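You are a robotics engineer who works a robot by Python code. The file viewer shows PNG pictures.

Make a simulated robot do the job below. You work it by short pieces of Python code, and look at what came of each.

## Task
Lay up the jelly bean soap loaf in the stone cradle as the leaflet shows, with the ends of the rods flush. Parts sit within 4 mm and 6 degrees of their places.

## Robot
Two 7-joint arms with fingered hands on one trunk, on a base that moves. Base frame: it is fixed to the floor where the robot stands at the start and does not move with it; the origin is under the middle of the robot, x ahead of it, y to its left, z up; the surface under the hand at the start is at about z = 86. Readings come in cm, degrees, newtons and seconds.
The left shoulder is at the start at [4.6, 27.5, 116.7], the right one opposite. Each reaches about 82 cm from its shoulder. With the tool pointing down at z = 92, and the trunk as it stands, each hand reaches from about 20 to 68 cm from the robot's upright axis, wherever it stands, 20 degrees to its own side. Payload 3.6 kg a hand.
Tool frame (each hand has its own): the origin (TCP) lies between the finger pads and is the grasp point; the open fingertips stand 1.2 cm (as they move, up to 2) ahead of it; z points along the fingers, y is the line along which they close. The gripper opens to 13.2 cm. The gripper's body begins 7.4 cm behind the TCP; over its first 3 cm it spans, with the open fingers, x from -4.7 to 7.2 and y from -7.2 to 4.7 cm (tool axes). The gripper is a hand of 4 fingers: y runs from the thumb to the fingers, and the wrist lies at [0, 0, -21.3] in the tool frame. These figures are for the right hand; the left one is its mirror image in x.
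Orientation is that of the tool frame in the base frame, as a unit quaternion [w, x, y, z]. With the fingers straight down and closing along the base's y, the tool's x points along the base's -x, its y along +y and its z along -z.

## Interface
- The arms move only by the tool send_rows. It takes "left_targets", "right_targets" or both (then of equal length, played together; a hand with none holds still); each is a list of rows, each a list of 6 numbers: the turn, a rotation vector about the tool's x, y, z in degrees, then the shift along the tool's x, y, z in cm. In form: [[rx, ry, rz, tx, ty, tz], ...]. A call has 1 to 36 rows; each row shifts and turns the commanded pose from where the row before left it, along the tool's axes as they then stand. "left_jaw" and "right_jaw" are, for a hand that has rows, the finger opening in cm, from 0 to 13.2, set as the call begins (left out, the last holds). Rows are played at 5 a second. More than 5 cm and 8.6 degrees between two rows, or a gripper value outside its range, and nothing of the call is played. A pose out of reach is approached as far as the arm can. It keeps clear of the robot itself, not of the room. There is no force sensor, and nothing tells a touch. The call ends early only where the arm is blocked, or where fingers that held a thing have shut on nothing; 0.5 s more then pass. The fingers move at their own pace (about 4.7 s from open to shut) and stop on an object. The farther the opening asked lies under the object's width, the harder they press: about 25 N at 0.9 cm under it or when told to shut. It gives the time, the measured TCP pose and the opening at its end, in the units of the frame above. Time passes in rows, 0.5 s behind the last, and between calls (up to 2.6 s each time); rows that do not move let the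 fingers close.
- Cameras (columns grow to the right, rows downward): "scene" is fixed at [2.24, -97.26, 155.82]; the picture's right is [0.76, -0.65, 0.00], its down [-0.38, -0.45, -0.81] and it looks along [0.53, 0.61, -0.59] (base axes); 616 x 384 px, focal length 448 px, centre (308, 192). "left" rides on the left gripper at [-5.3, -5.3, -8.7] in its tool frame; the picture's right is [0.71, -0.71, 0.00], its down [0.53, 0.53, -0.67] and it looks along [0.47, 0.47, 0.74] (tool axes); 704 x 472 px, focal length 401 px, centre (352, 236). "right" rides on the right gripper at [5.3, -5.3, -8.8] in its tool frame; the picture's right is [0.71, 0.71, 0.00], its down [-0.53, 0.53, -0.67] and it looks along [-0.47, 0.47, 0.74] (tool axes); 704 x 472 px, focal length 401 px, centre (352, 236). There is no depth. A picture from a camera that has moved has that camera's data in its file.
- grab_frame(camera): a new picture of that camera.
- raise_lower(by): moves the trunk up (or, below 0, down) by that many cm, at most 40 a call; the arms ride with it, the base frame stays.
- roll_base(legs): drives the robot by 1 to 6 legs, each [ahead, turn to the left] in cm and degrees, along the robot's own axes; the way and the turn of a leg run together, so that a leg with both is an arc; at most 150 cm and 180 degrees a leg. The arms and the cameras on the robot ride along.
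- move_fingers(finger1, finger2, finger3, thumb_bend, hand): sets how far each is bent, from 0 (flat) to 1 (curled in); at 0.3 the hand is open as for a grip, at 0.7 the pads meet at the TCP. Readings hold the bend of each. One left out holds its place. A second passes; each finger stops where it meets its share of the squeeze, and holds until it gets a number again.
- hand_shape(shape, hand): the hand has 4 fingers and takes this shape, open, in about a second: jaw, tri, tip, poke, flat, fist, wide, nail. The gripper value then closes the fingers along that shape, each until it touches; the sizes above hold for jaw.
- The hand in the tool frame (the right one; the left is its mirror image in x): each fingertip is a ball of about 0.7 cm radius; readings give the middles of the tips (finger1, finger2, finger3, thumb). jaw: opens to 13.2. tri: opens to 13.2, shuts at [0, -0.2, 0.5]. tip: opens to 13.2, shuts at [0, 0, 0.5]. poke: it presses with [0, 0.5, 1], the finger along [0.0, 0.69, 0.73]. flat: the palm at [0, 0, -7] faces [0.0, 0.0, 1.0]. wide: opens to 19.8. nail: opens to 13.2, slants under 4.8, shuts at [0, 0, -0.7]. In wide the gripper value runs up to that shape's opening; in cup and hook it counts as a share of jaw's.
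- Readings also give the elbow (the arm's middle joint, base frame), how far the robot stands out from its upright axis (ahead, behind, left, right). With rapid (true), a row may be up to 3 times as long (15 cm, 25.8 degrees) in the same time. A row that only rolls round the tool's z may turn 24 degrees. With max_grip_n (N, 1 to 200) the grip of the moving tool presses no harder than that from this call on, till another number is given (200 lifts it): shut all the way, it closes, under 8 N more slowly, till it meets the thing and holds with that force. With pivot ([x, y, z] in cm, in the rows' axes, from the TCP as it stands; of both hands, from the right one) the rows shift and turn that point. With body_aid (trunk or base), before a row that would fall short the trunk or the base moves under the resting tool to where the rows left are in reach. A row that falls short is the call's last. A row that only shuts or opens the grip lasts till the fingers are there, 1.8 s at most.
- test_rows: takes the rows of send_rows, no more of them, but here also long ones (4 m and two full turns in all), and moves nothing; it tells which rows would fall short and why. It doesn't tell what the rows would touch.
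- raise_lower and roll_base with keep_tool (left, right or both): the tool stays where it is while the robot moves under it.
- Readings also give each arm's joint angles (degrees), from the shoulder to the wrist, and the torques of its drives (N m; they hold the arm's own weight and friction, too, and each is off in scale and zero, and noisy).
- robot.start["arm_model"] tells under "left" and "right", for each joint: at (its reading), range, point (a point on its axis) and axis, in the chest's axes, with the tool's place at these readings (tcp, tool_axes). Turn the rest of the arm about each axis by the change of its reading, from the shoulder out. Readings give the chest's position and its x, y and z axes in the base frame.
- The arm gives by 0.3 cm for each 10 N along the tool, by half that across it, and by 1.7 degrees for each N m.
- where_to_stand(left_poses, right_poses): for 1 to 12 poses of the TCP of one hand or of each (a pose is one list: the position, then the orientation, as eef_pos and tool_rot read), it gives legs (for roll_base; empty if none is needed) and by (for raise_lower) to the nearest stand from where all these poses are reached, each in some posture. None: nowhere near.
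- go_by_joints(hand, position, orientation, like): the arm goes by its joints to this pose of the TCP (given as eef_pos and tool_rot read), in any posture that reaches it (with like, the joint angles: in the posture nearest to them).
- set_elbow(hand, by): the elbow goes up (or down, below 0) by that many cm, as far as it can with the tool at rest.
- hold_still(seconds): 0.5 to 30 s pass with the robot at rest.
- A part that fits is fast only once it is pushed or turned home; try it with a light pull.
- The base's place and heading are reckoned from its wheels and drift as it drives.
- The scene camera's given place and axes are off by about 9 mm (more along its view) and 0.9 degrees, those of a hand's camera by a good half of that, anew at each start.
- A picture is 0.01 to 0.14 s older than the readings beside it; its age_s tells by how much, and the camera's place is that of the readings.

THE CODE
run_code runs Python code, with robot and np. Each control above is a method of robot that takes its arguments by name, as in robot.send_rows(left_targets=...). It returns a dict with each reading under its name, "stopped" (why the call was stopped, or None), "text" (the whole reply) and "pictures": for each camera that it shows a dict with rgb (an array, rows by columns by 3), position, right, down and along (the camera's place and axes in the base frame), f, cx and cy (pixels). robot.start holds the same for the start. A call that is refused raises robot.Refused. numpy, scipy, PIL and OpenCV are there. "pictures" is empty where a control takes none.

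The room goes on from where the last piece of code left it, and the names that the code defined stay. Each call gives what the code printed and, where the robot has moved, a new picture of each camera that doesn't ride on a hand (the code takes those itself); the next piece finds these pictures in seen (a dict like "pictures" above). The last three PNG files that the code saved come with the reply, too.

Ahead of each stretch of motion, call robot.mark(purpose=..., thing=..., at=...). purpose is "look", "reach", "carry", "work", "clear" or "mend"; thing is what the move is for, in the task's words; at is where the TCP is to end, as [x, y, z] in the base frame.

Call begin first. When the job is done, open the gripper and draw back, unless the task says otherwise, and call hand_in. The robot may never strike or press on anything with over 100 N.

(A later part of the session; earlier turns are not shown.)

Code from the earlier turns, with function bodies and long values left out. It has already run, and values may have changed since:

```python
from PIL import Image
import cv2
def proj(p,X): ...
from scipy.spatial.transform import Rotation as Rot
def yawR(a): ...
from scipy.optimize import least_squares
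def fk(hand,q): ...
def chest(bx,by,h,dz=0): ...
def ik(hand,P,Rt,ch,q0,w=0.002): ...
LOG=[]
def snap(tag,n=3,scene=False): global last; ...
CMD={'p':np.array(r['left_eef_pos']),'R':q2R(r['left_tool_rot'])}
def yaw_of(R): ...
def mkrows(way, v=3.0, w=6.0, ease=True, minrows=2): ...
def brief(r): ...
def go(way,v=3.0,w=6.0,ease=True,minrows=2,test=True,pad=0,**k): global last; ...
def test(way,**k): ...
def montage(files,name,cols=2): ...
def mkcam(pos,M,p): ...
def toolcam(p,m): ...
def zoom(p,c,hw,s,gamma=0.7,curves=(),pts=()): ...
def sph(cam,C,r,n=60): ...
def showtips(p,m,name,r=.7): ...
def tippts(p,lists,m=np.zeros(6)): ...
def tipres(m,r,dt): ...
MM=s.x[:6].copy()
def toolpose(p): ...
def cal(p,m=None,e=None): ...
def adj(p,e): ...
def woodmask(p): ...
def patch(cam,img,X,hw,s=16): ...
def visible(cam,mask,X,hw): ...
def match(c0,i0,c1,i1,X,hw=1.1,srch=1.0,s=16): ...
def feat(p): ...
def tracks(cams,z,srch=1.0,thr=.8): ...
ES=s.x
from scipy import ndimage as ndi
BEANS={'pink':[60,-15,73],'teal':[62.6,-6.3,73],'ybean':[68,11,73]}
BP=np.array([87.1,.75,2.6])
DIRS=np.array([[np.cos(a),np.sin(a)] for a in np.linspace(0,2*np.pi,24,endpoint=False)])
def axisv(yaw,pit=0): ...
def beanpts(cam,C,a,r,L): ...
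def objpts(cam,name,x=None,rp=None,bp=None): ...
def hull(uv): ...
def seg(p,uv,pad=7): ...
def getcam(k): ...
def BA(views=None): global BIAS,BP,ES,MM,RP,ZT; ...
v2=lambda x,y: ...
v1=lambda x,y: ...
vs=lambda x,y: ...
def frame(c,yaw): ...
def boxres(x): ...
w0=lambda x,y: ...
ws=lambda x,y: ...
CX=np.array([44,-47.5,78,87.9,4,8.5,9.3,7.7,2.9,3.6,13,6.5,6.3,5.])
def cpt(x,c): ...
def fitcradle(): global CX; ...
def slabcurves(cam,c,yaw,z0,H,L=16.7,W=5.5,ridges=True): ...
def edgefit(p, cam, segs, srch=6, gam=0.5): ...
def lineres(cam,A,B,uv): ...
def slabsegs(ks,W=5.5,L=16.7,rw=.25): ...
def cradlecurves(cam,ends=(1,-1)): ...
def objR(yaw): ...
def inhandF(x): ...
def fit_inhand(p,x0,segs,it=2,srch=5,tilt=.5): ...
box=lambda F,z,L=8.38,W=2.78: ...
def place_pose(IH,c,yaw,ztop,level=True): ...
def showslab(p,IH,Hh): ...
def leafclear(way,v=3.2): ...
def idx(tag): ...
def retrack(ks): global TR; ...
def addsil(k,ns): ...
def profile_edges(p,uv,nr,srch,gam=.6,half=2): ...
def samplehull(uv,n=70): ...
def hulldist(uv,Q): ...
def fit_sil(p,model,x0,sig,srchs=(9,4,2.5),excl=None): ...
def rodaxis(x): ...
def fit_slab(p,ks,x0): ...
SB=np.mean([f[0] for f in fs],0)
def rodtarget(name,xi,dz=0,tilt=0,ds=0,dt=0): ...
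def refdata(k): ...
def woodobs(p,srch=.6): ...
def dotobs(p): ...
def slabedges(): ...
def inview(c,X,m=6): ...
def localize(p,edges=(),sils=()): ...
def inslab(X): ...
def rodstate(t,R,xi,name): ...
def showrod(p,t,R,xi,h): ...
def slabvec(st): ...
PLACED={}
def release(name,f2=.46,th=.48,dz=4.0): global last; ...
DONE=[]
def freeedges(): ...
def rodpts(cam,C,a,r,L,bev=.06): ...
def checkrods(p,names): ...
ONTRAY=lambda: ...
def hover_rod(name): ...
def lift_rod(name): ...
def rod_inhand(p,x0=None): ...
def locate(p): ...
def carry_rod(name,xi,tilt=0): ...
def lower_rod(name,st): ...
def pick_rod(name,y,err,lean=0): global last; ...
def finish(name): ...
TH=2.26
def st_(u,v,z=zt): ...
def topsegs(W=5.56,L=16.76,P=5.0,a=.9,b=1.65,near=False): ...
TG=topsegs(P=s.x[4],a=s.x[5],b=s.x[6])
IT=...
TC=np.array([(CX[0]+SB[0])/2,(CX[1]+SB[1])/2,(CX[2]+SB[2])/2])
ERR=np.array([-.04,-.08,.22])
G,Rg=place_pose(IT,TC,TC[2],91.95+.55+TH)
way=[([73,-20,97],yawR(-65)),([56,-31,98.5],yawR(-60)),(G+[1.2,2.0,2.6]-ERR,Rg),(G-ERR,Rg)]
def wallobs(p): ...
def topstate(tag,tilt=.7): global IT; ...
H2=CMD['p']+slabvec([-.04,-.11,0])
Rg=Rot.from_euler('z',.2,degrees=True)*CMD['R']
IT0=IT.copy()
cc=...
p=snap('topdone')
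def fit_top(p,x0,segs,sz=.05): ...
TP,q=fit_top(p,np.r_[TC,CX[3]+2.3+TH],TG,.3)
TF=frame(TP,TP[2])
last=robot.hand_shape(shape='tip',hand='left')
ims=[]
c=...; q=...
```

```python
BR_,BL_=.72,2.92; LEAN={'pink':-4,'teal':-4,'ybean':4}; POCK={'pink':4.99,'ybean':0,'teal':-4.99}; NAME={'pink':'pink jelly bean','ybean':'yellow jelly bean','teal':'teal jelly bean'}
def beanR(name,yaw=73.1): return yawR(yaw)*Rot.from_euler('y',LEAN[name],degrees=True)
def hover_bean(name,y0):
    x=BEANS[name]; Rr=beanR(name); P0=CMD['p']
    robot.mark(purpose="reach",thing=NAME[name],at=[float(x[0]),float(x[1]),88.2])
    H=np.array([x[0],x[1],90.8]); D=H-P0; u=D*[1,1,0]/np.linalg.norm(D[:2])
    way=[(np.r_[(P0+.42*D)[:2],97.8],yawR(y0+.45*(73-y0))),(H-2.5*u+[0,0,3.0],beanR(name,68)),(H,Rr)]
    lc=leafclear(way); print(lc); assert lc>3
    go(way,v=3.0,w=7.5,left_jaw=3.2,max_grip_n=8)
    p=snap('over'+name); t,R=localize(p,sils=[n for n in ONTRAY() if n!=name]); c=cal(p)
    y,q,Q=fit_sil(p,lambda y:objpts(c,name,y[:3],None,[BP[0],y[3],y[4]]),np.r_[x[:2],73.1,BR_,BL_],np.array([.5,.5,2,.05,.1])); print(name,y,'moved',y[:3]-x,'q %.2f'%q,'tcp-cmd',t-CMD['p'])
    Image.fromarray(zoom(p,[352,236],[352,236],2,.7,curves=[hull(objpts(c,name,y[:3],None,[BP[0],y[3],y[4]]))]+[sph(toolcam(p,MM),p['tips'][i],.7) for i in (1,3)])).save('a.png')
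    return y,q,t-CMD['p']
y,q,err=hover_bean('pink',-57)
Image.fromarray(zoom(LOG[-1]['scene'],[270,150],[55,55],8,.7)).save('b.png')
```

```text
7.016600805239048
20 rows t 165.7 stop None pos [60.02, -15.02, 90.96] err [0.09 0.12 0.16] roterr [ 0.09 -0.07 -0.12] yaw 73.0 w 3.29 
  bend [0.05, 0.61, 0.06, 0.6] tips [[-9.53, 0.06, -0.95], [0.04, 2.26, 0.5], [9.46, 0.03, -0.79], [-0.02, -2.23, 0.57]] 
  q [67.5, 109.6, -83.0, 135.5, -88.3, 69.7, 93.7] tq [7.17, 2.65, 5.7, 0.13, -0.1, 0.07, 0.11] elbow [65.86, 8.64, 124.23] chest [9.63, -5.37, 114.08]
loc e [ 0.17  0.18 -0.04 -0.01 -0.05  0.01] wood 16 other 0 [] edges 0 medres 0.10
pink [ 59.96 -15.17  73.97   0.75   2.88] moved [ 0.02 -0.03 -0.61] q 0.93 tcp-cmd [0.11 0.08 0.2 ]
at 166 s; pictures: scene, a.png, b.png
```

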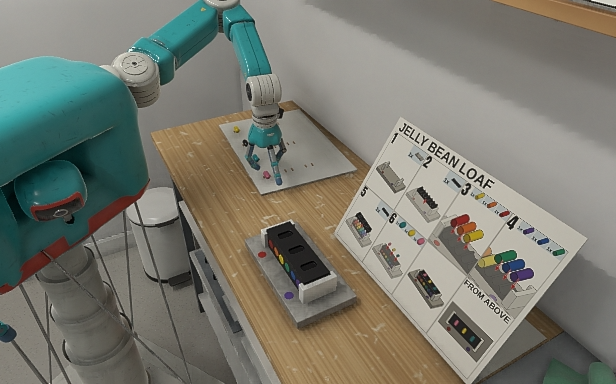

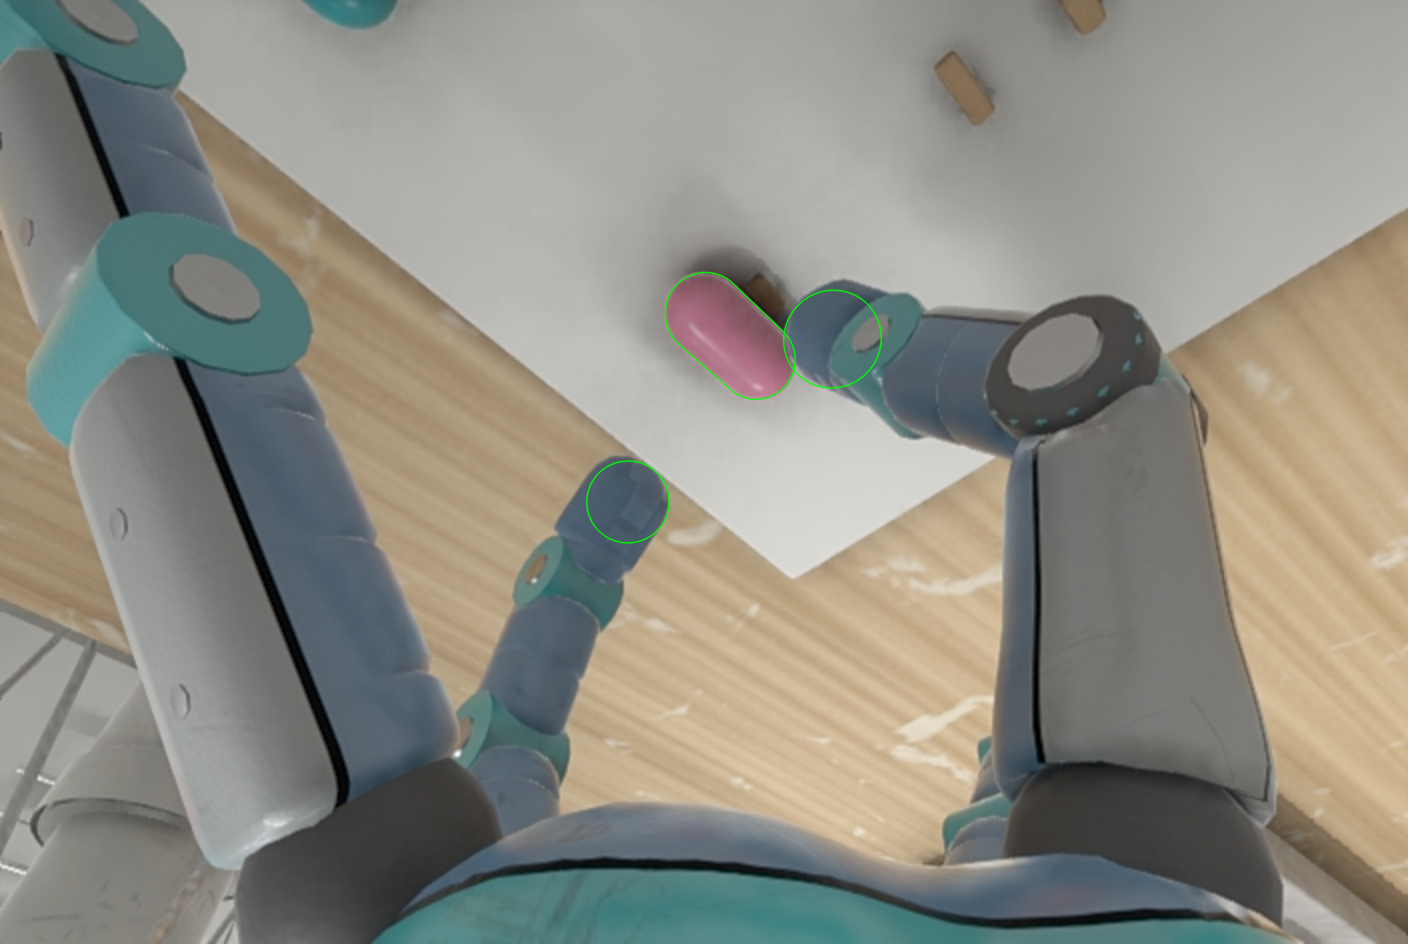

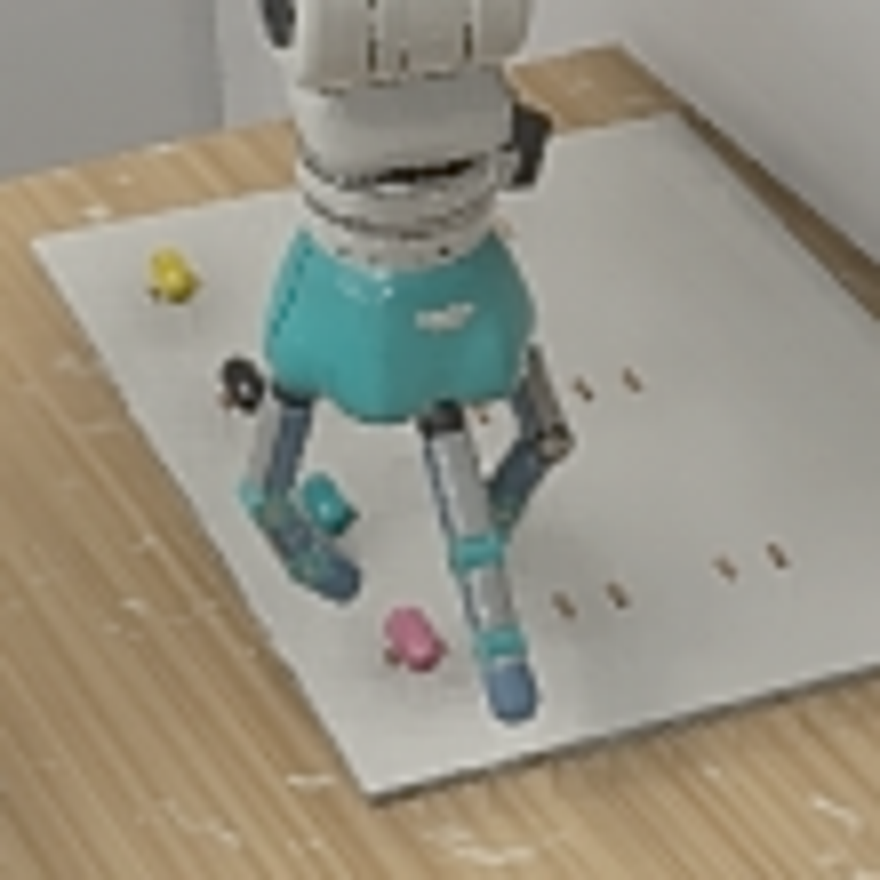

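```python
BR_=.745; BL_=2.92
def beanaxis(x): a=np.array([1,np.tan(np.radians(x[3])),np.tan(np.radians(x[4]))]); return a/np.linalg.norm(a)
def bean_inhand(p,name,z0=.8):
    tc=toolcam(p,MM); tp=p['tips']; x0=[0,(tp[1,1]+tp[3,1])/2,z0,0,LEAN[name],BR_]
    model=lambda x:beanpts(tc,x[:3],beanaxis(x),x[5],BL_+2*(x[5]-BR_))
    x,q,Q=fit_sil(p,model,x0,np.array([.15,.015,.15,2,4,.02]),srchs=(8,3.5,2.5),excl=[sph(tc,tp[3],.85)]); print('bean in hand',x,'quality %.2f'%q,'tip gap %.2f mid %.2f'%(tp[1,1]-tp[3,1],(tp[1,1]+tp[3,1])/2))
    return x[:5],q,hull(model(x))
def pick_bean(name,y,err):
    Rr=beanR(name,(y[2]+73.1)/2); Gp=np.array([y[0],y[1],BP[0]+.27])-Rr.apply([0,0,.53])-err
    go([(Gp+[0,0,1.3],Rr),(Gp,Rr)],v=.9)
    go([(Gp,Rr)],minrows=1,ease=False,pad=2,left_jaw=0,max_grip_n=6)
    p=snap('grip'+name); xi,q,h=bean_inhand(p,name); ims=[zoom(p,[365,210],[110,100],3,.7,curves=[h])]; ok=False
    if 1.0<last['left_grip_width']<1.7 and q>.45:
        robot.mark(purpose="carry",thing=NAME[name],at=TF(POCK[name],0,TP[3]+1.25).tolist())
        go([(Gp+[0,0,3],Rr)],v=.9)
        p=snap('lift'+name); xi,q,h=bean_inhand(p,name); ims.append(zoom(p,[365,210],[110,100],3,.7,curves=[h])); ok=q>.45 and last['left_grip_width']>.9
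    montage(ims,'c.png'); return xi,ok
xi,ok=pick_bean('pink',y,err); print(ok)
```

```text
6 rows t 167.2 stop None pos [60.04, -15.42, 88.02] err [ 0.2  -0.13  0.09] roterr [-0.31  0.05 -0.05] yaw 73.5 w 3.3 
  bend [0.05, 0.61, 0.06, 0.6] tips [[-9.53, 0.06, -0.95], [0.04, 2.26, 0.5], [9.46, 0.03, -0.79], [-0.02, -2.23, 0.57]] 
  q [64.0, 106.6, -84.9, 134.2, -92.9, 65.6, 96.0] tq [6.47, 3.25, 4.84, 0.77, -0.02, -0.13, 0.12] elbow [66.45, 8.02, 123.15] chest [9.62, -5.35, 114.08]
3 rows t 169.3 stop None pos [59.99, -15.43, 88.22] err [ 0.15 -0.14  0.29] roterr [-0.22  0.12 -0.05] yaw 73.5 w 1.24 
  bend [0.17, 0.67, 0.2, 0.66] tips [[-8.51, -0.04, -0.09], [-0.01, 1.24, 0.52], [8.32, 0.06, 0.1], [0.0, -1.07, 0.44]] 
  q [64.1, 106.6, -84.9, 134.3, -92.8, 65.7, 96.0] tq [6.47, 2.87, 4.35, 0.51, -0.08, 0.03, 0.12] elbow [66.45, 8.02, 123.15] chest [9.61, -5.35, 114.08]
bean in hand [-0.14  0.09  0.65  1.26  1.59  0.75] quality 0.76 tip gap 2.31 mid 0.08
6 rows t 170.8 stop None pos [60.07, -15.36, 91.08] err [ 0.23 -0.07  0.15] roterr [-0.31  0.05 -0.05] yaw 73.5 w 1.08 
  bend [0.28, 0.67, 0.28, 0.67] tips [[-7.44, 0.06, 0.4], [-0.01, 1.24, 0.52], [7.46, 0.02, 0.38], [0.0, -1.07, 0.49]] 
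  q [66.6, 109.7, -81.9, 135.2, -87.9, 69.4, 93.7] tq [6.88, 3.2, 5.45, 0.1, -0.07, -0.01, 0.08] elbow [65.89, 9.05, 124.29] chest [9.63, -5.35, 114.08]
bean in hand [-0.13  0.09  0.72  0.04  0.13  0.74] quality 0.76 tip gap 2.31 mid 0.08
True
at 171 s; pictures: scene, c.png
```

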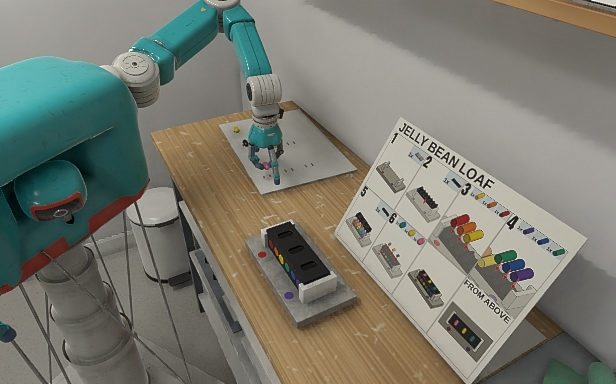

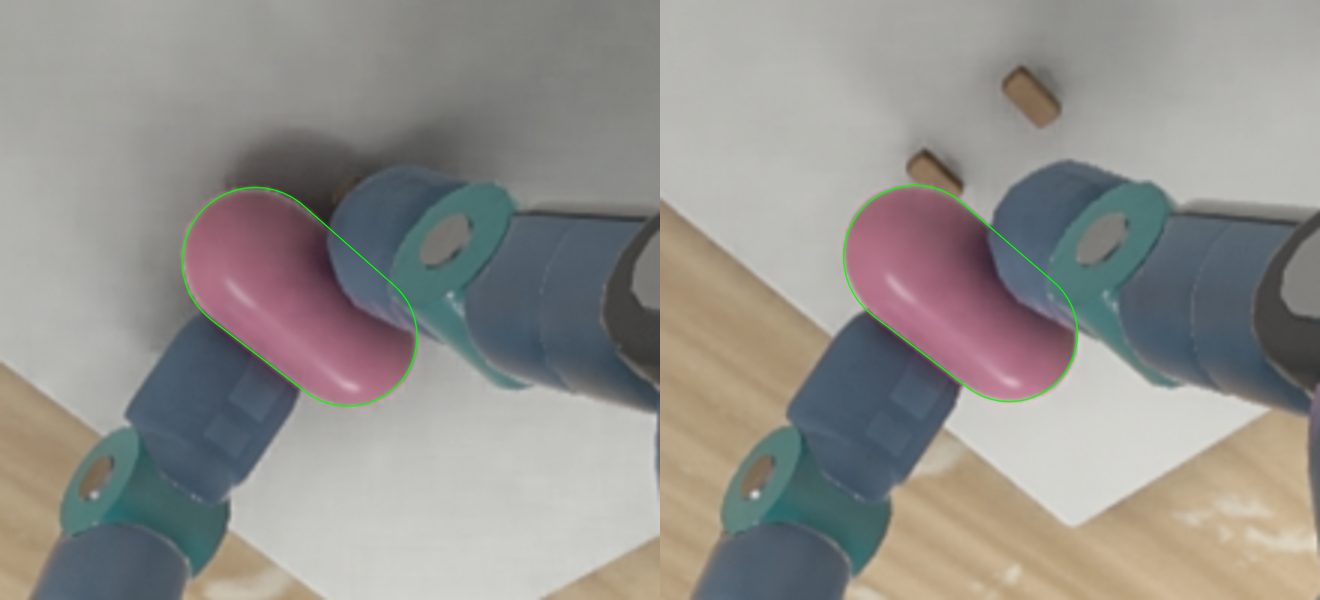

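```python
montage([zoom(LOG[idx('overpink')]['scene'],[255,155],30,8),zoom(LOG[idx('grippink')]['scene'],[255,155],30,8),zoom(LOG[-1]['scene'],[255,155],30,8)],'c.png',3)
def pocketsegs(skip=()):
    S=[]
    for n,s0 in POCK.items():
        if n in skip: continue
        S+=[((s0+s*.87,t0),(s0+s*.87,t1)) for s in (-1,1) for t0,t1 in [(-.85,-.05),(.05,.85)]]+[((s0-.2,s*1.63),(s0+.2,s*1.63)) for s in (-1,1)]
    for t0,t1 in [(-2.4,-.9),(-.7,.7),(.9,2.4)]: S+=[((8.38,t0),(8.38,t1))]
    S+=[((s,-2.78),(s+1.2,-2.78)) for s in np.arange(-7.5,7,1.5)]
    return [(TF(*a,TP[3]),TF(*b,TP[3]),0) for a,b in S]
ZB=TP[3]+.28
def intop(X,name): d=X-TF(POCK[name],0,ZB); return np.array([d@axisv(TP[2]),d@axisv(TP[2]-90),d[2]])
def unhidden(p,edges,h=None):
    c=cal(p); hs=cv2.cvtColor(cv2.GaussianBlur(p['rgb'],(5,5),0),cv2.COLOR_RGB2HSV); col=cv2.dilate(((p['rgb'].max(2).astype(int)-p['rgb'].min(2)>18)&((hs[...,0]>30)&(hs[...,0]<140))).astype(np.uint8),np.ones((7,7))); out=[]
    for g in edges:
        if not(inview(c,g[0]) and inview(c,g[1])): continue
        uv=proj(c,np.linspace(g[0],g[1],5))
        if col[uv[:,1].astype(int),uv[:,0].astype(int)].any() or (h is not None and hulldist(h,uv).min()<4): continue
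        out.append(g)
    return out
def beanstate(tag,name):
    p=snap(tag+name); xi,q,h=bean_inhand(p,name,.72); localize(p); E=unhidden(p,pocketsegs(DONE),h); t,R=localize(p,E); c=cal(p)
    st=intop(t+R@xi[:3],name); a=-R@beanaxis(xi); print(name,'off seat',st,'yaw %.1f pitch %.1f'%(np.degrees(np.arctan2(a[1],a[0]))-(TP[2]-90),np.degrees(np.arcsin(a[2]))),'tcp over top %.2f'%(t[2]-TP[3]),'tcp-cmd',t-CMD['p'])
    Image.fromarray(zoom(p,[352,200],[250,200],2.4,.55,curves=[h]+[proj(c,np.array(g[:2])) for g in E])).save('a.png')
    sc=adj(p['scene'],ES); Image.fromarray(zoom(p['scene'],[295,255],[50,50],8,.6,curves=[hull(beanpts(sc,t+R@xi[:3],a,BR_,BL_))])).save('b.png')
    return st,q,t[2]-TP[3]
def carry_bean(name,xi):
    ERR=np.array([0,-.08,.22]); Rg=yawR(TP[2]-90); G=TF(POCK[name],0,ZB+2.2)-Rg.apply(xi[:3])-ERR; P0=CMD['p']; D=G-P0; u=D*[1,1,0]/np.linalg.norm(D[:2])
    way=[(P0+3.5*u+[0,0,4],yawR(63)),(np.r_[(P0+.6*D)[:2],98.3],yawR(15)),(G-1.5*u+[0,0,1.7],Rg),(G,Rg)]
    lc=leafclear(way); print(lc); assert lc>3
    go(way,v=2.8,w=7)
    return beanstate('hover',name)
LEAN={k:0 for k in LEAN}
st,q,hh=carry_bean('pink',xi)
```

```text
7.715864205346349
17 rows t 174.6 stop None pos [45.29, -41.21, 95.75] err [ 0.09 -0.04  0.22] roterr [-0.22  0.14  0.09] yaw -12.4 w 1.08 
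  bend [0.28, 0.66, 0.28, 0.67] tips [[-7.44, 0.06, 0.4], [-0.06, 1.29, 0.59], [7.46, 0.02, 0.38], [0.04, -0.99, 0.55]] 
  q [86.5, 57.7, -77.5, 102.2, -84.0, 84.3, 29.6] tq [18.22, 1.78, 7.25, -0.15, -0.16, -0.23, 0.1] elbow [62.29, -17.75, 119.66] chest [9.65, -5.38, 114.11]
bean in hand [-0.15  0.15  0.71 -0.58 -2.36  0.75] quality 0.76 tip gap 2.28 mid 0.15
loc e [ 0.08  0.06  0.03 -0.03 -0.08 -0.02] wood 25 other 0 [] edges 0 medres 0.15
loc e [ 0.1   0.05  0.01  0.   -0.01 -0.01] wood 26 other 0 [] edges 16 medres 0.21
pink off seat [0.11 0.2  2.22] yaw 0.8 pitch -2.5 tcp over top 3.20 tcp-cmd [ 0.19 -0.07  0.23]
at 175 s; pictures: scene, c.png, a.png, b.png
```

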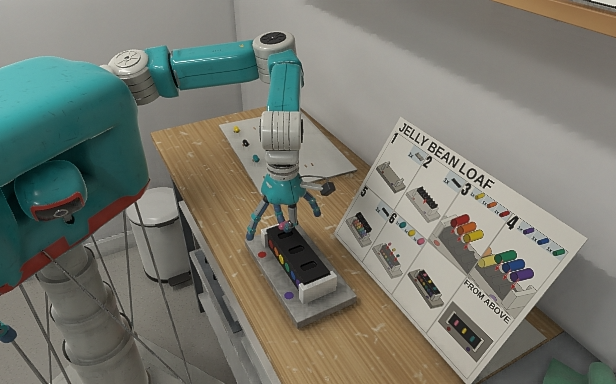

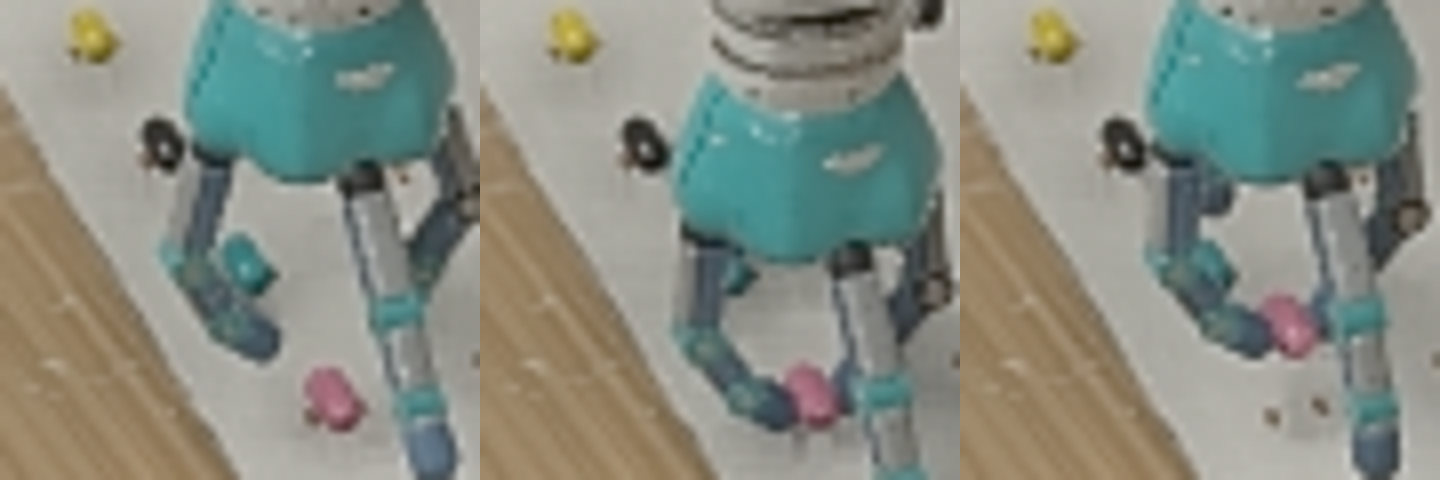

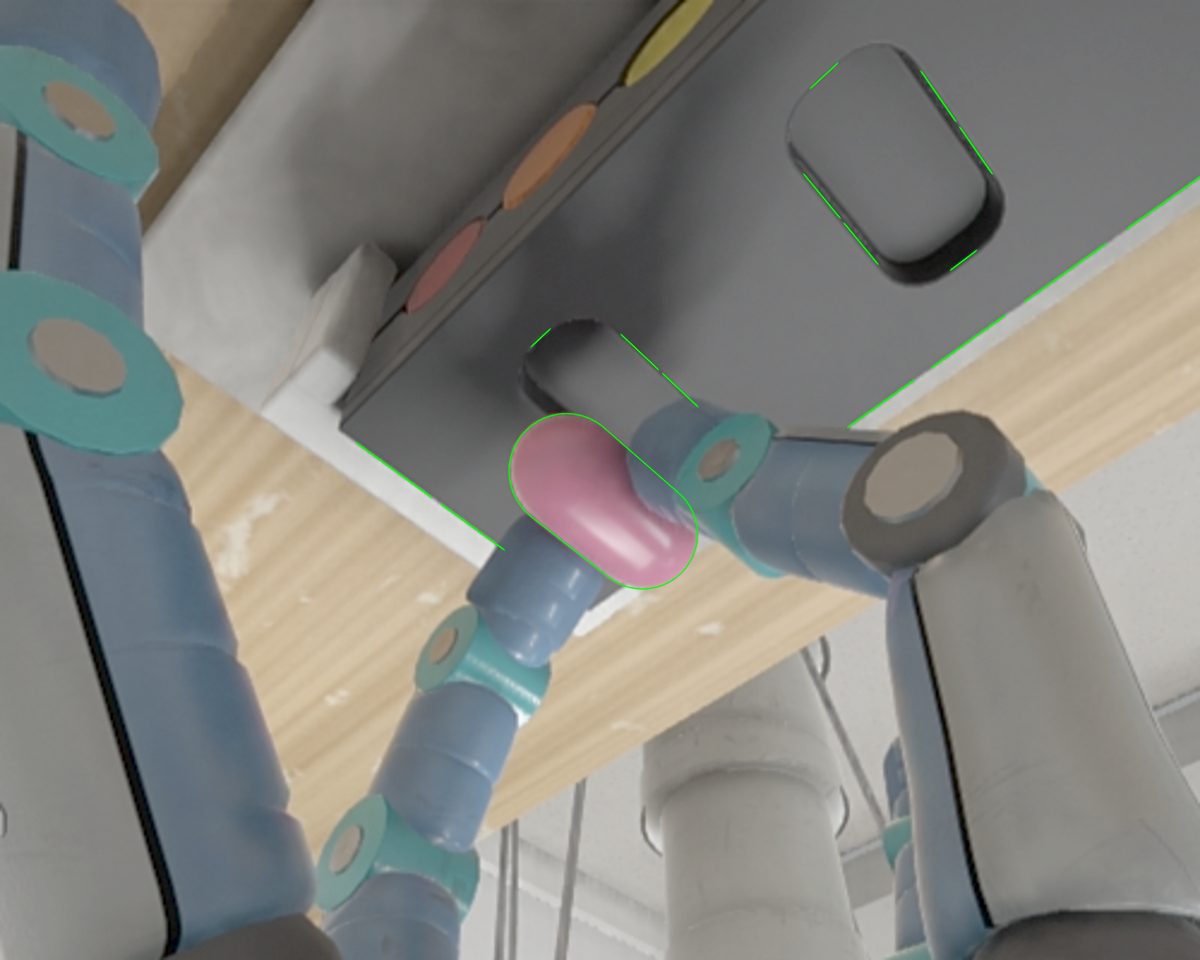

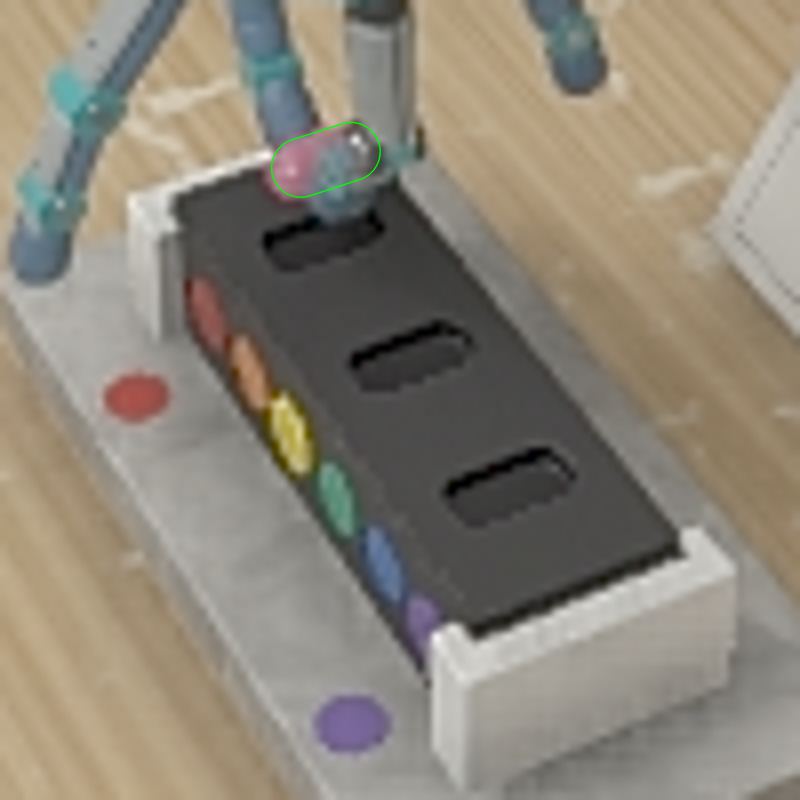

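```python
def lower_bean(name,st,hh):
    G=CMD['p']-slabvec([st[0],st[1],hh-1.25]); Rg=CMD['R']
    go([(G+[0,0,1.0],Rg),(G,Rg)],v=.65)
    return beanstate('seat',name)
st,q,hh=lower_bean('pink',st-[0,.03,0],hh)
```

```text
6 rows t 176.0 stop None pos [45.15, -41.34, 94.07] err [ 0.14 -0.1   0.5 ] roterr [-0.44  0.16  0.09] yaw -12.4 w 1.24 
  bend [0.28, 0.67, 0.28, 0.67] tips [[-7.44, 0.06, 0.4], [0.01, 1.23, 0.37], [7.46, 0.02, 0.38], [0.05, -1.11, 0.49]] 
  q [84.9, 56.8, -78.3, 102.3, -85.9, 82.6, 30.2] tq [14.93, 1.95, 5.34, 0.52, -0.12, -0.29, 0.09] elbow [62.39, -17.77, 118.81] chest [9.62, -5.35, 114.12]
bean in hand [-0.17  0.06  0.59 -1.03 -2.61  0.75] quality 0.76 tip gap 2.34 mid 0.06
loc e [ 0.12  0.12 -0.    0.01 -0.09  0.1 ] wood 20 other 0 [] edges 0 medres 0.10
loc e [ 0.17  0.13 -0.02  0.05  0.06  0.15] wood 20 other 0 [] edges 14 medres 0.21
pink off seat [-0.15  0.06  0.59] yaw 1.2 pitch -2.8 tcp over top 1.46 tcp-cmd [ 0.18 -0.13  0.43]
at 176 s; pictures: scene, a.png, b.png
```

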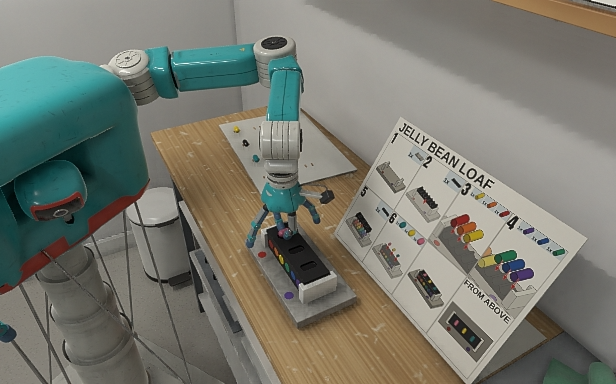

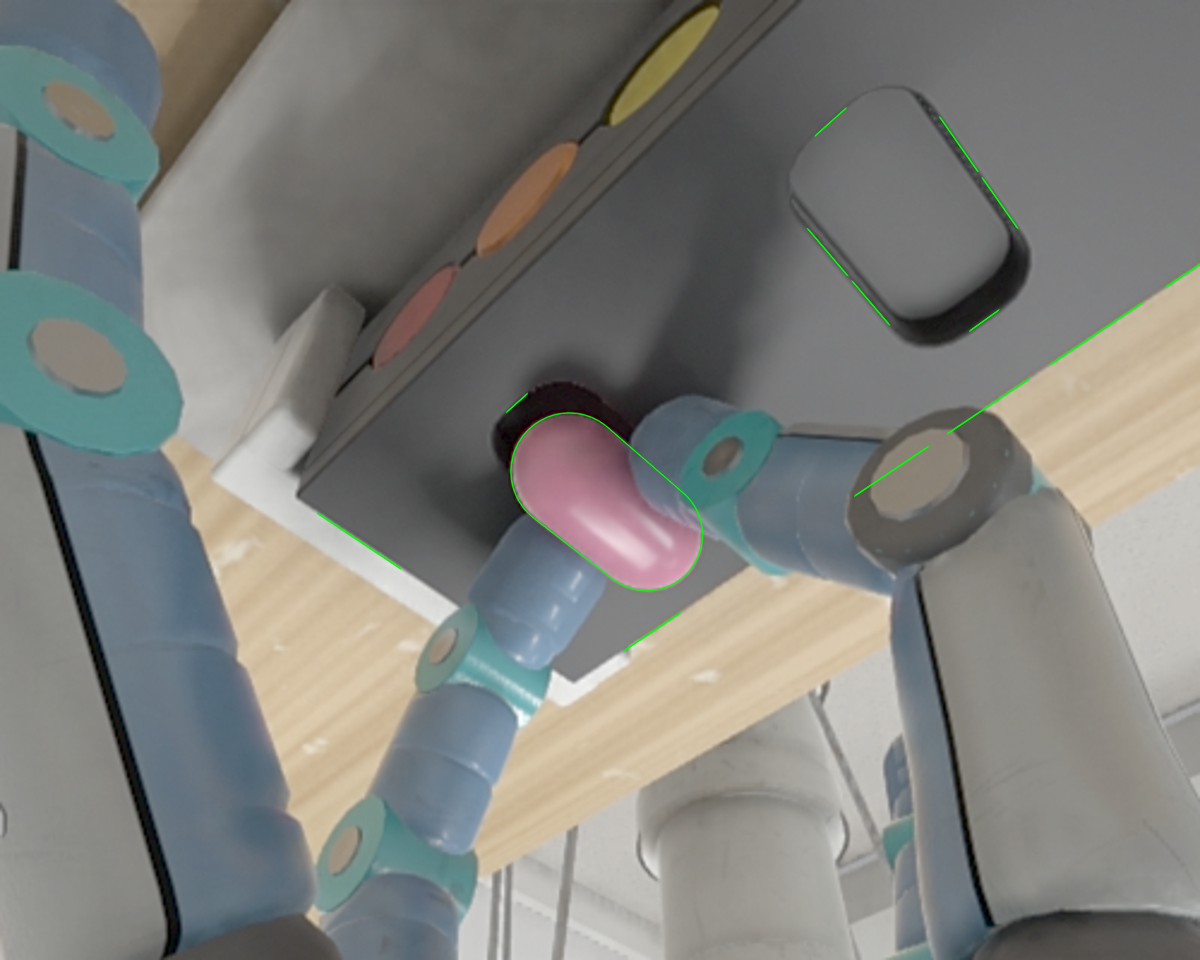

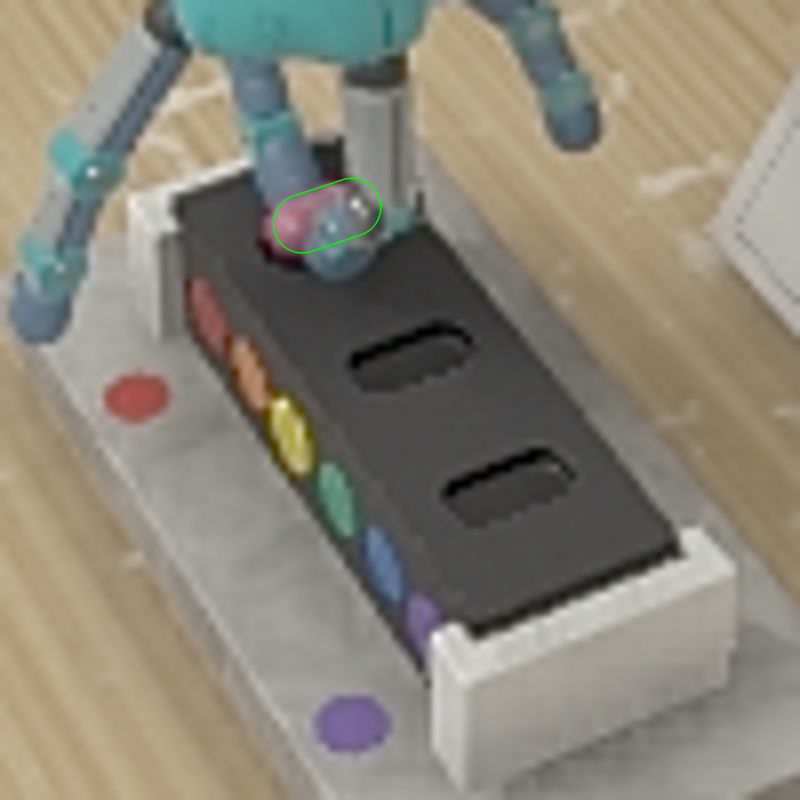

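```python
def checkbeans(p,names):
    c=cal(p); cs=[]
    for n in names:
        model=lambda x:beanpts(c,TF(POCK[n]+x[0],x[1],ZB+x[2]),axisv(TP[2]-90+x[3],x[4]),x[5],BL_+2*(x[5]-BR_))
        if not inview(c,TF(POCK[n],0,ZB),15): continue
        x,q,Q=fit_sil(p,model,np.r_[np.zeros(5),BR_],np.array([.3,.3,.06,5,1,.02])); PLACED[n]=x; print(n,'placed off',x,'q %.2f'%q); cs.append(hull(model(x)))
    return cs
def release_bean(name,d):
    robot.mark(purpose="clear",thing=NAME[name],at=(CMD['p']+[0,0,3]).tolist())
    go([(CMD['p']+slabvec(d),CMD['R'])],minrows=1,ease=False,pad=2,left_jaw=3.0)
    go([(CMD['p']+[0,0,2.8],CMD['R'])],v=1.1)
    DONE.append(name); p=snap('after'+name); localize(p); localize(p,unhidden(p,pocketsegs(DONE))); cs=checkbeans(p,[n for n in DONE if n in POCK])
    Image.fromarray(zoom(p,[352,170],[200,160],3,.55)).save('a.png')
    sc=adj(p['scene'],ES); Image.fromarray(zoom(p['scene'],[295,255],[50,50],8,.6,curves=[hull(beanpts(sc,TF(POCK[n],0,ZB),axisv(TP[2]-90),BR_,BL_)) for n in DONE if n in POCK])).save('b.png')
release_bean('pink',[.07,0,.25])
```

```text
3 rows t 177.1 stop None pos [45.17, -41.25, 94.09] err [ 0.14 -0.08  0.27] roterr [-0.23  0.02  0.21] yaw -12.3 w 2.86 
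  bend [0.17, 0.62, 0.15, 0.62] tips [[-8.6, -0.01, -0.3], [0.0, 1.97, 0.47], [8.83, -0.01, -0.29], [-0.02, -1.97, 0.54]] 
  q [85.0, 56.9, -78.3, 102.3, -85.7, 82.8, 30.1] tq [18.77, 1.83, 7.32, 0.24, -0.08, -0.08, 0.08] elbow [62.25, -18.04, 118.95] chest [9.63, -5.37, 114.11]
5 rows t 178.4 stop None pos [45.15, -41.21, 96.83] err [ 0.12 -0.04  0.21] roterr [-0.23  0.02  0.21] yaw -12.3 w 3.09 
  bend [0.05, 0.61, 0.06, 0.61] tips [[-9.62, 0.0, -0.91], [0.02, 2.23, 0.52], [9.58, 0.05, -0.93], [0.07, -2.11, 0.52]] 
  q [87.3, 57.8, -76.7, 102.4, -83.1, 85.4, 30.0] tq [19.12, 1.91, 7.77, -0.12, 0.0, 0.0, 0.07] elbow [62.36, -17.77, 120.06] chest [9.63, -5.38, 114.11]
loc e [ 0.12  0.02  0.   -0.06  0.   -0.02] wood 25 other 0 [] edges 0 medres 0.11
loc e [ 0.16  0.02 -0.02 -0.01  0.13 -0.  ] wood 25 other 0 [] edges 13 medres 0.21
pink placed off [-0.07  0.11  0.02  1.79 -8.81  0.82] q 0.83
at 178 s; pictures: scene, a.png, b.png
```

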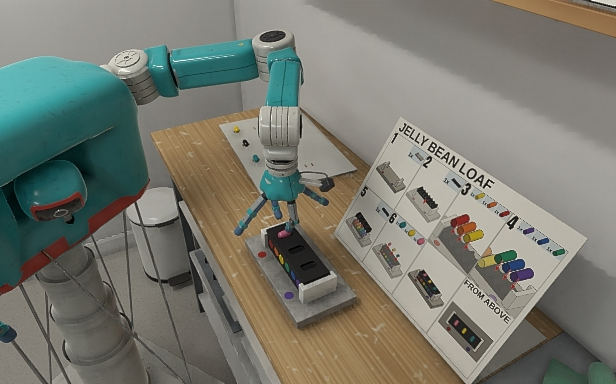

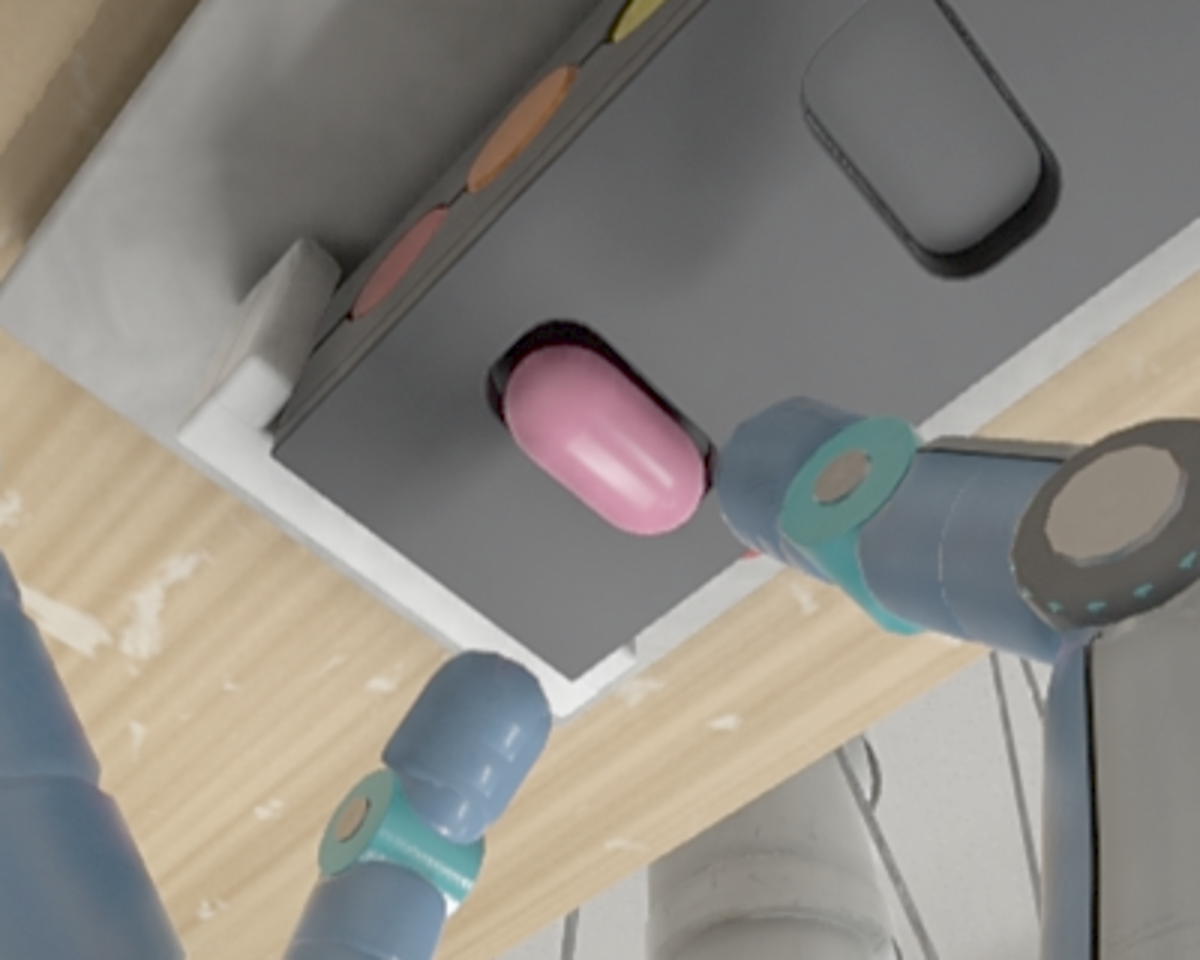

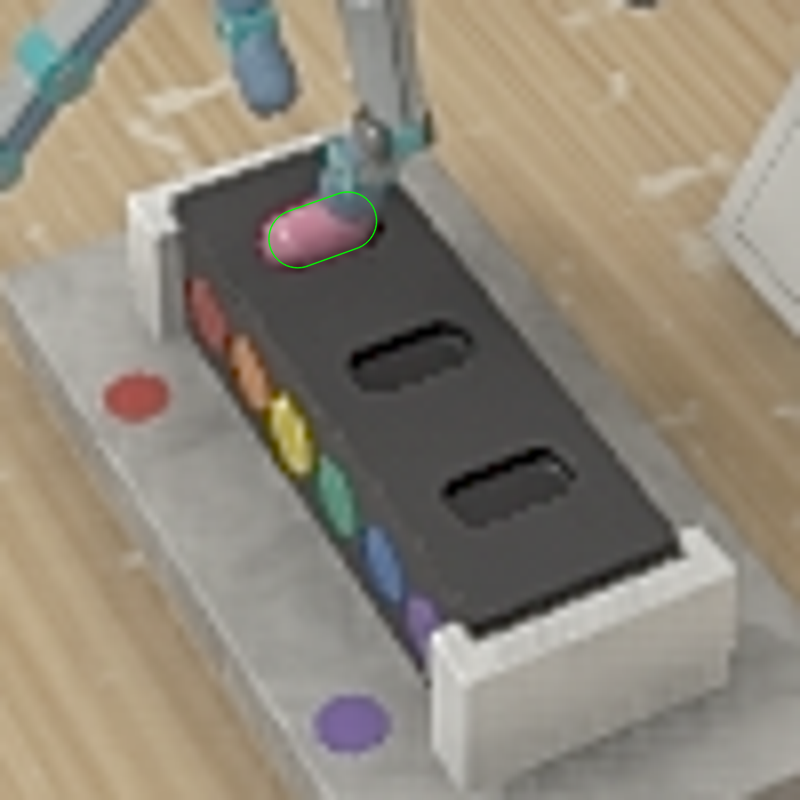

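```python
def beanmask(p,n,uv,pad=10):
    x0,y0=np.floor(uv.min(0)-pad).astype(int).clip(0); x1,y1=np.ceil(uv.max(0)+pad).astype(int)
    a=cv2.resize(p['rgb'][y0:y1,x0:x1].astype(np.float32),None,fx=4,fy=4,interpolation=cv2.INTER_CUBIC); ch=a[...,{'pink':0,'ybean':0,'teal':1}[n]]
    col={'pink':a[...,0]-a[...,1],'ybean':a[...,0]-a[...,2],'teal':a[...,1]-a[...,0]}[n]
    bg=np.median(np.r_[ch[0],ch[-1],ch[:,0],ch[:,-1]]); m=(ch>bg+.45*(ndi.maximum_filter(ch,21)-bg))&(ch>bg+10)&(col>10)
    m=ndi.binary_opening(ndi.binary_fill_holes(m),iterations=4); lab,_=ndi.label(m); cc=((uv.mean(0)-[x0,y0])*4).astype(int); yy,xx=np.nonzero(lab==lab[cc[1],cc[0]])
    return hull(np.c_[xx+.5,yy+.5]/4+[x0,y0])
def checkbeans(p,names,scene=False):
    c=adj(p['scene'],ES) if scene else cal(p); cs=[]
    for n in names:
        model=lambda x:beanpts(c,TF(POCK[n]+x[0],x[1],ZB+x[2]),axisv(TP[2]-90+x[3],x[4]),BR_,BL_)
        if not inview(c,TF(POCK[n],0,ZB),25): continue
        h=beanmask(c,n,model(np.zeros(5)),4 if scene else 10)
        s=least_squares(lambda x:np.r_[((model(x)@DIRS.T).max(0)+x[5]-(h@DIRS.T).max(0))/1.0,x/[.5,.5,.1,10,3,1]],np.zeros(6),loss='soft_l1'); PLACED[n]=s.x
        print(n,'placed off',s.x,'rms px %.2f'%np.std(s.fun[:24])); cs+=[hull(model(s.x))]
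    return cs
cs=checkbeans(LOG[-1],['pink']); Image.fromarray(zoom(LOG[-1],cs[0].mean(0),60,6,.5,curves=cs)).save('b.png')
if np.abs(PLACED['pink'][:3]).max()<.25 and np.abs(PLACED['pink'][3:5]).max()<4:
    LEAN={'pink':0,'ybean':2,'teal':-2}
    y,q,err=hover_bean('ybean',-12)
    cs=checkbeans(LOG[-1],['pink'],True); Image.fromarray(zoom(LOG[-1]['scene'],[295,255],[50,50],8,.6)).save('c.png')
```

```text
pink placed off [ 0.09 -0.17 -0.03  4.02  2.45 -1.3 ] rms px 0.79
at 178 s; pictures: b.png
```

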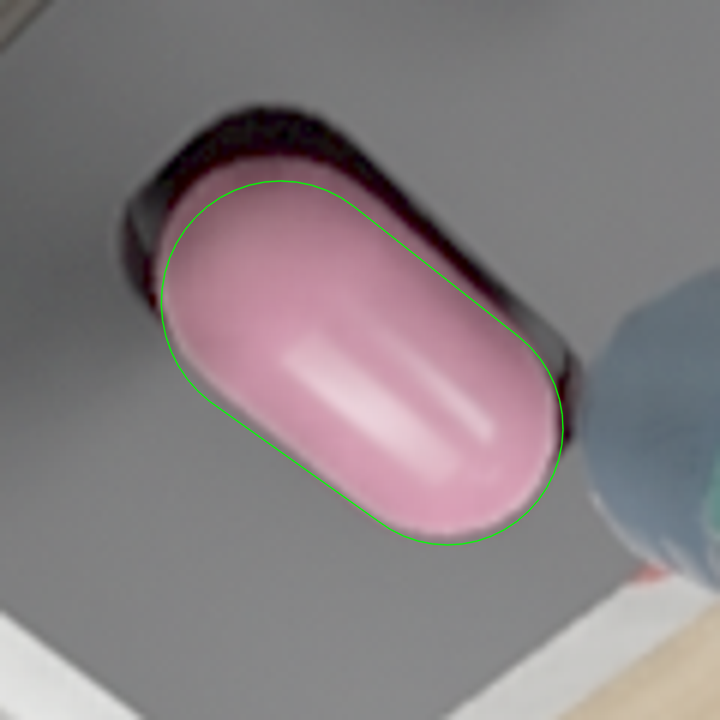

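```python
p=LOG[-1]; c=cal(p); o=(cs[0].mean(0)-60).astype(int)
Q=o+np.array([(157,270),(175,205),(220,165),(275,153),(335,172),(420,235),(500,312),(550,380),(556,440),(525,510),(450,538),(390,520),(300,455),(200,375),(160,320)])/6
model=lambda x:beanpts(c,TF(POCK['pink']+x[0],x[1],ZB+x[2]),axisv(TP[2]-90+x[3],x[4]),BR_,BL_)
s=least_squares(lambda x:np.r_[(hulldist(model(x),Q)-x[5])/.7,x/[.5,.5,.1,10,3,1]],np.zeros(6)); print('by hand',s.x,s.fun[:15])
def beanmask(p,n,uv,pad=10):
    x0,y0=np.floor(uv.min(0)-pad).astype(int).clip(0); x1,y1=np.ceil(uv.max(0)+pad).astype(int)
    a=cv2.resize(p['rgb'][y0:y1,x0:x1].astype(np.float32),None,fx=4,fy=4,interpolation=cv2.INTER_CUBIC); ch=a[...,{'pink':0,'ybean':0,'teal':1}[n]]
    col={'pink':a[...,0]-a[...,1],'ybean':a[...,0]-a[...,2],'teal':a[...,1]-a[...,0]}[n]
    lo,hi=ndi.minimum_filter(ch,15),ndi.maximum_filter(ch,15); m=(col>.4*ndi.maximum_filter(col,17))&(col>12)&(ch>.55*hi)&(ch>22)
    m=ndi.binary_opening(ndi.binary_fill_holes(m),iterations=4); lab,_=ndi.label(m); cc=((uv.mean(0)-[x0,y0])*4).astype(int); yy,xx=np.nonzero(lab==np.argmax(np.bincount(lab.ravel())[1:])+1)
    return hull(np.c_[xx+.5,yy+.5]/4+[x0,y0])
cs=checkbeans(p,['pink']); Image.fromarray(zoom(p,cs[0].mean(0),60,5,.5,curves=cs)).save('b.png')
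if np.abs(s.x[:3]).max()<.25 and np.abs(s.x[3:5]).max()<4:
    LEAN={'pink':0,'ybean':2,'teal':-2}
    y,q,err=hover_bean('ybean',-12)
    cs=checkbeans(LOG[-1],['pink'],True); Image.fromarray(zoom(LOG[-1]['scene'],[295,255],[50,50],8,.6)).save('c.png')
```

```text
by hand [ 0.   -0.03  0.03  2.53 -1.59  0.26] [-0.49  0.47  0.48  0.02 -0.72  0.89 -0.22 -0.82 -0.33  1.4   0.34 -1.02
 -0.2  -0.04  0.43]
pink placed off [ 0.02 -0.05  0.01  1.91 -1.1  -0.05] rms px 0.25
8.292120375785148
22 rows t 182.2 stop None pos [62.48, -1.88, 96.64] err [ -5.32 -12.61   5.84] roterr [  0.47  -0.32 -21.3 ] yaw 51.8 w 3.27 
  bend [0.05, 0.6, 0.06, 0.6] tips [[-9.62, 0.0, -0.91], [0.0, 2.3, 0.45], [9.58, 0.05, -0.93], [-0.12, -2.18, 0.56]] 
  q [70.7, 146.8, -91.4, 140.8, -75.6, 64.8, 36.6] tq [-2.54, 0.37, 5.09, -0.19, -0.08, 0.0, 0.13] elbow [53.28, 23.56, 129.32] chest [9.61, -5.33, 114.3]
loc e [ 0.23  0.27  0.01 -0.11  0.08  0.03] wood 25 other 2 ['teal'] edges 0 medres 0.30
numpy/_core/fromnumeric.py:3860: RuntimeWarning: Mean of empty slice.
  return _methods._mean(a, axis=axis, dtype=dtype,
numpy/_core/_methods.py:144: RuntimeWarning: invalid value encountered in scalar divide
  ret = ret.dtype.type(ret / rcount)
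ybean [67.8  10.73 73.1   0.74  2.92] moved [ 0.    0.   -0.72] q nan tcp-cmd [ -5.23 -12.4    5.71]
pink placed off [ 0.17 -0.11  0.   -0.66  0.19 -0.34] rms px 0.24
at 182 s; pictures: scene, b.png, a.png, c.png
```

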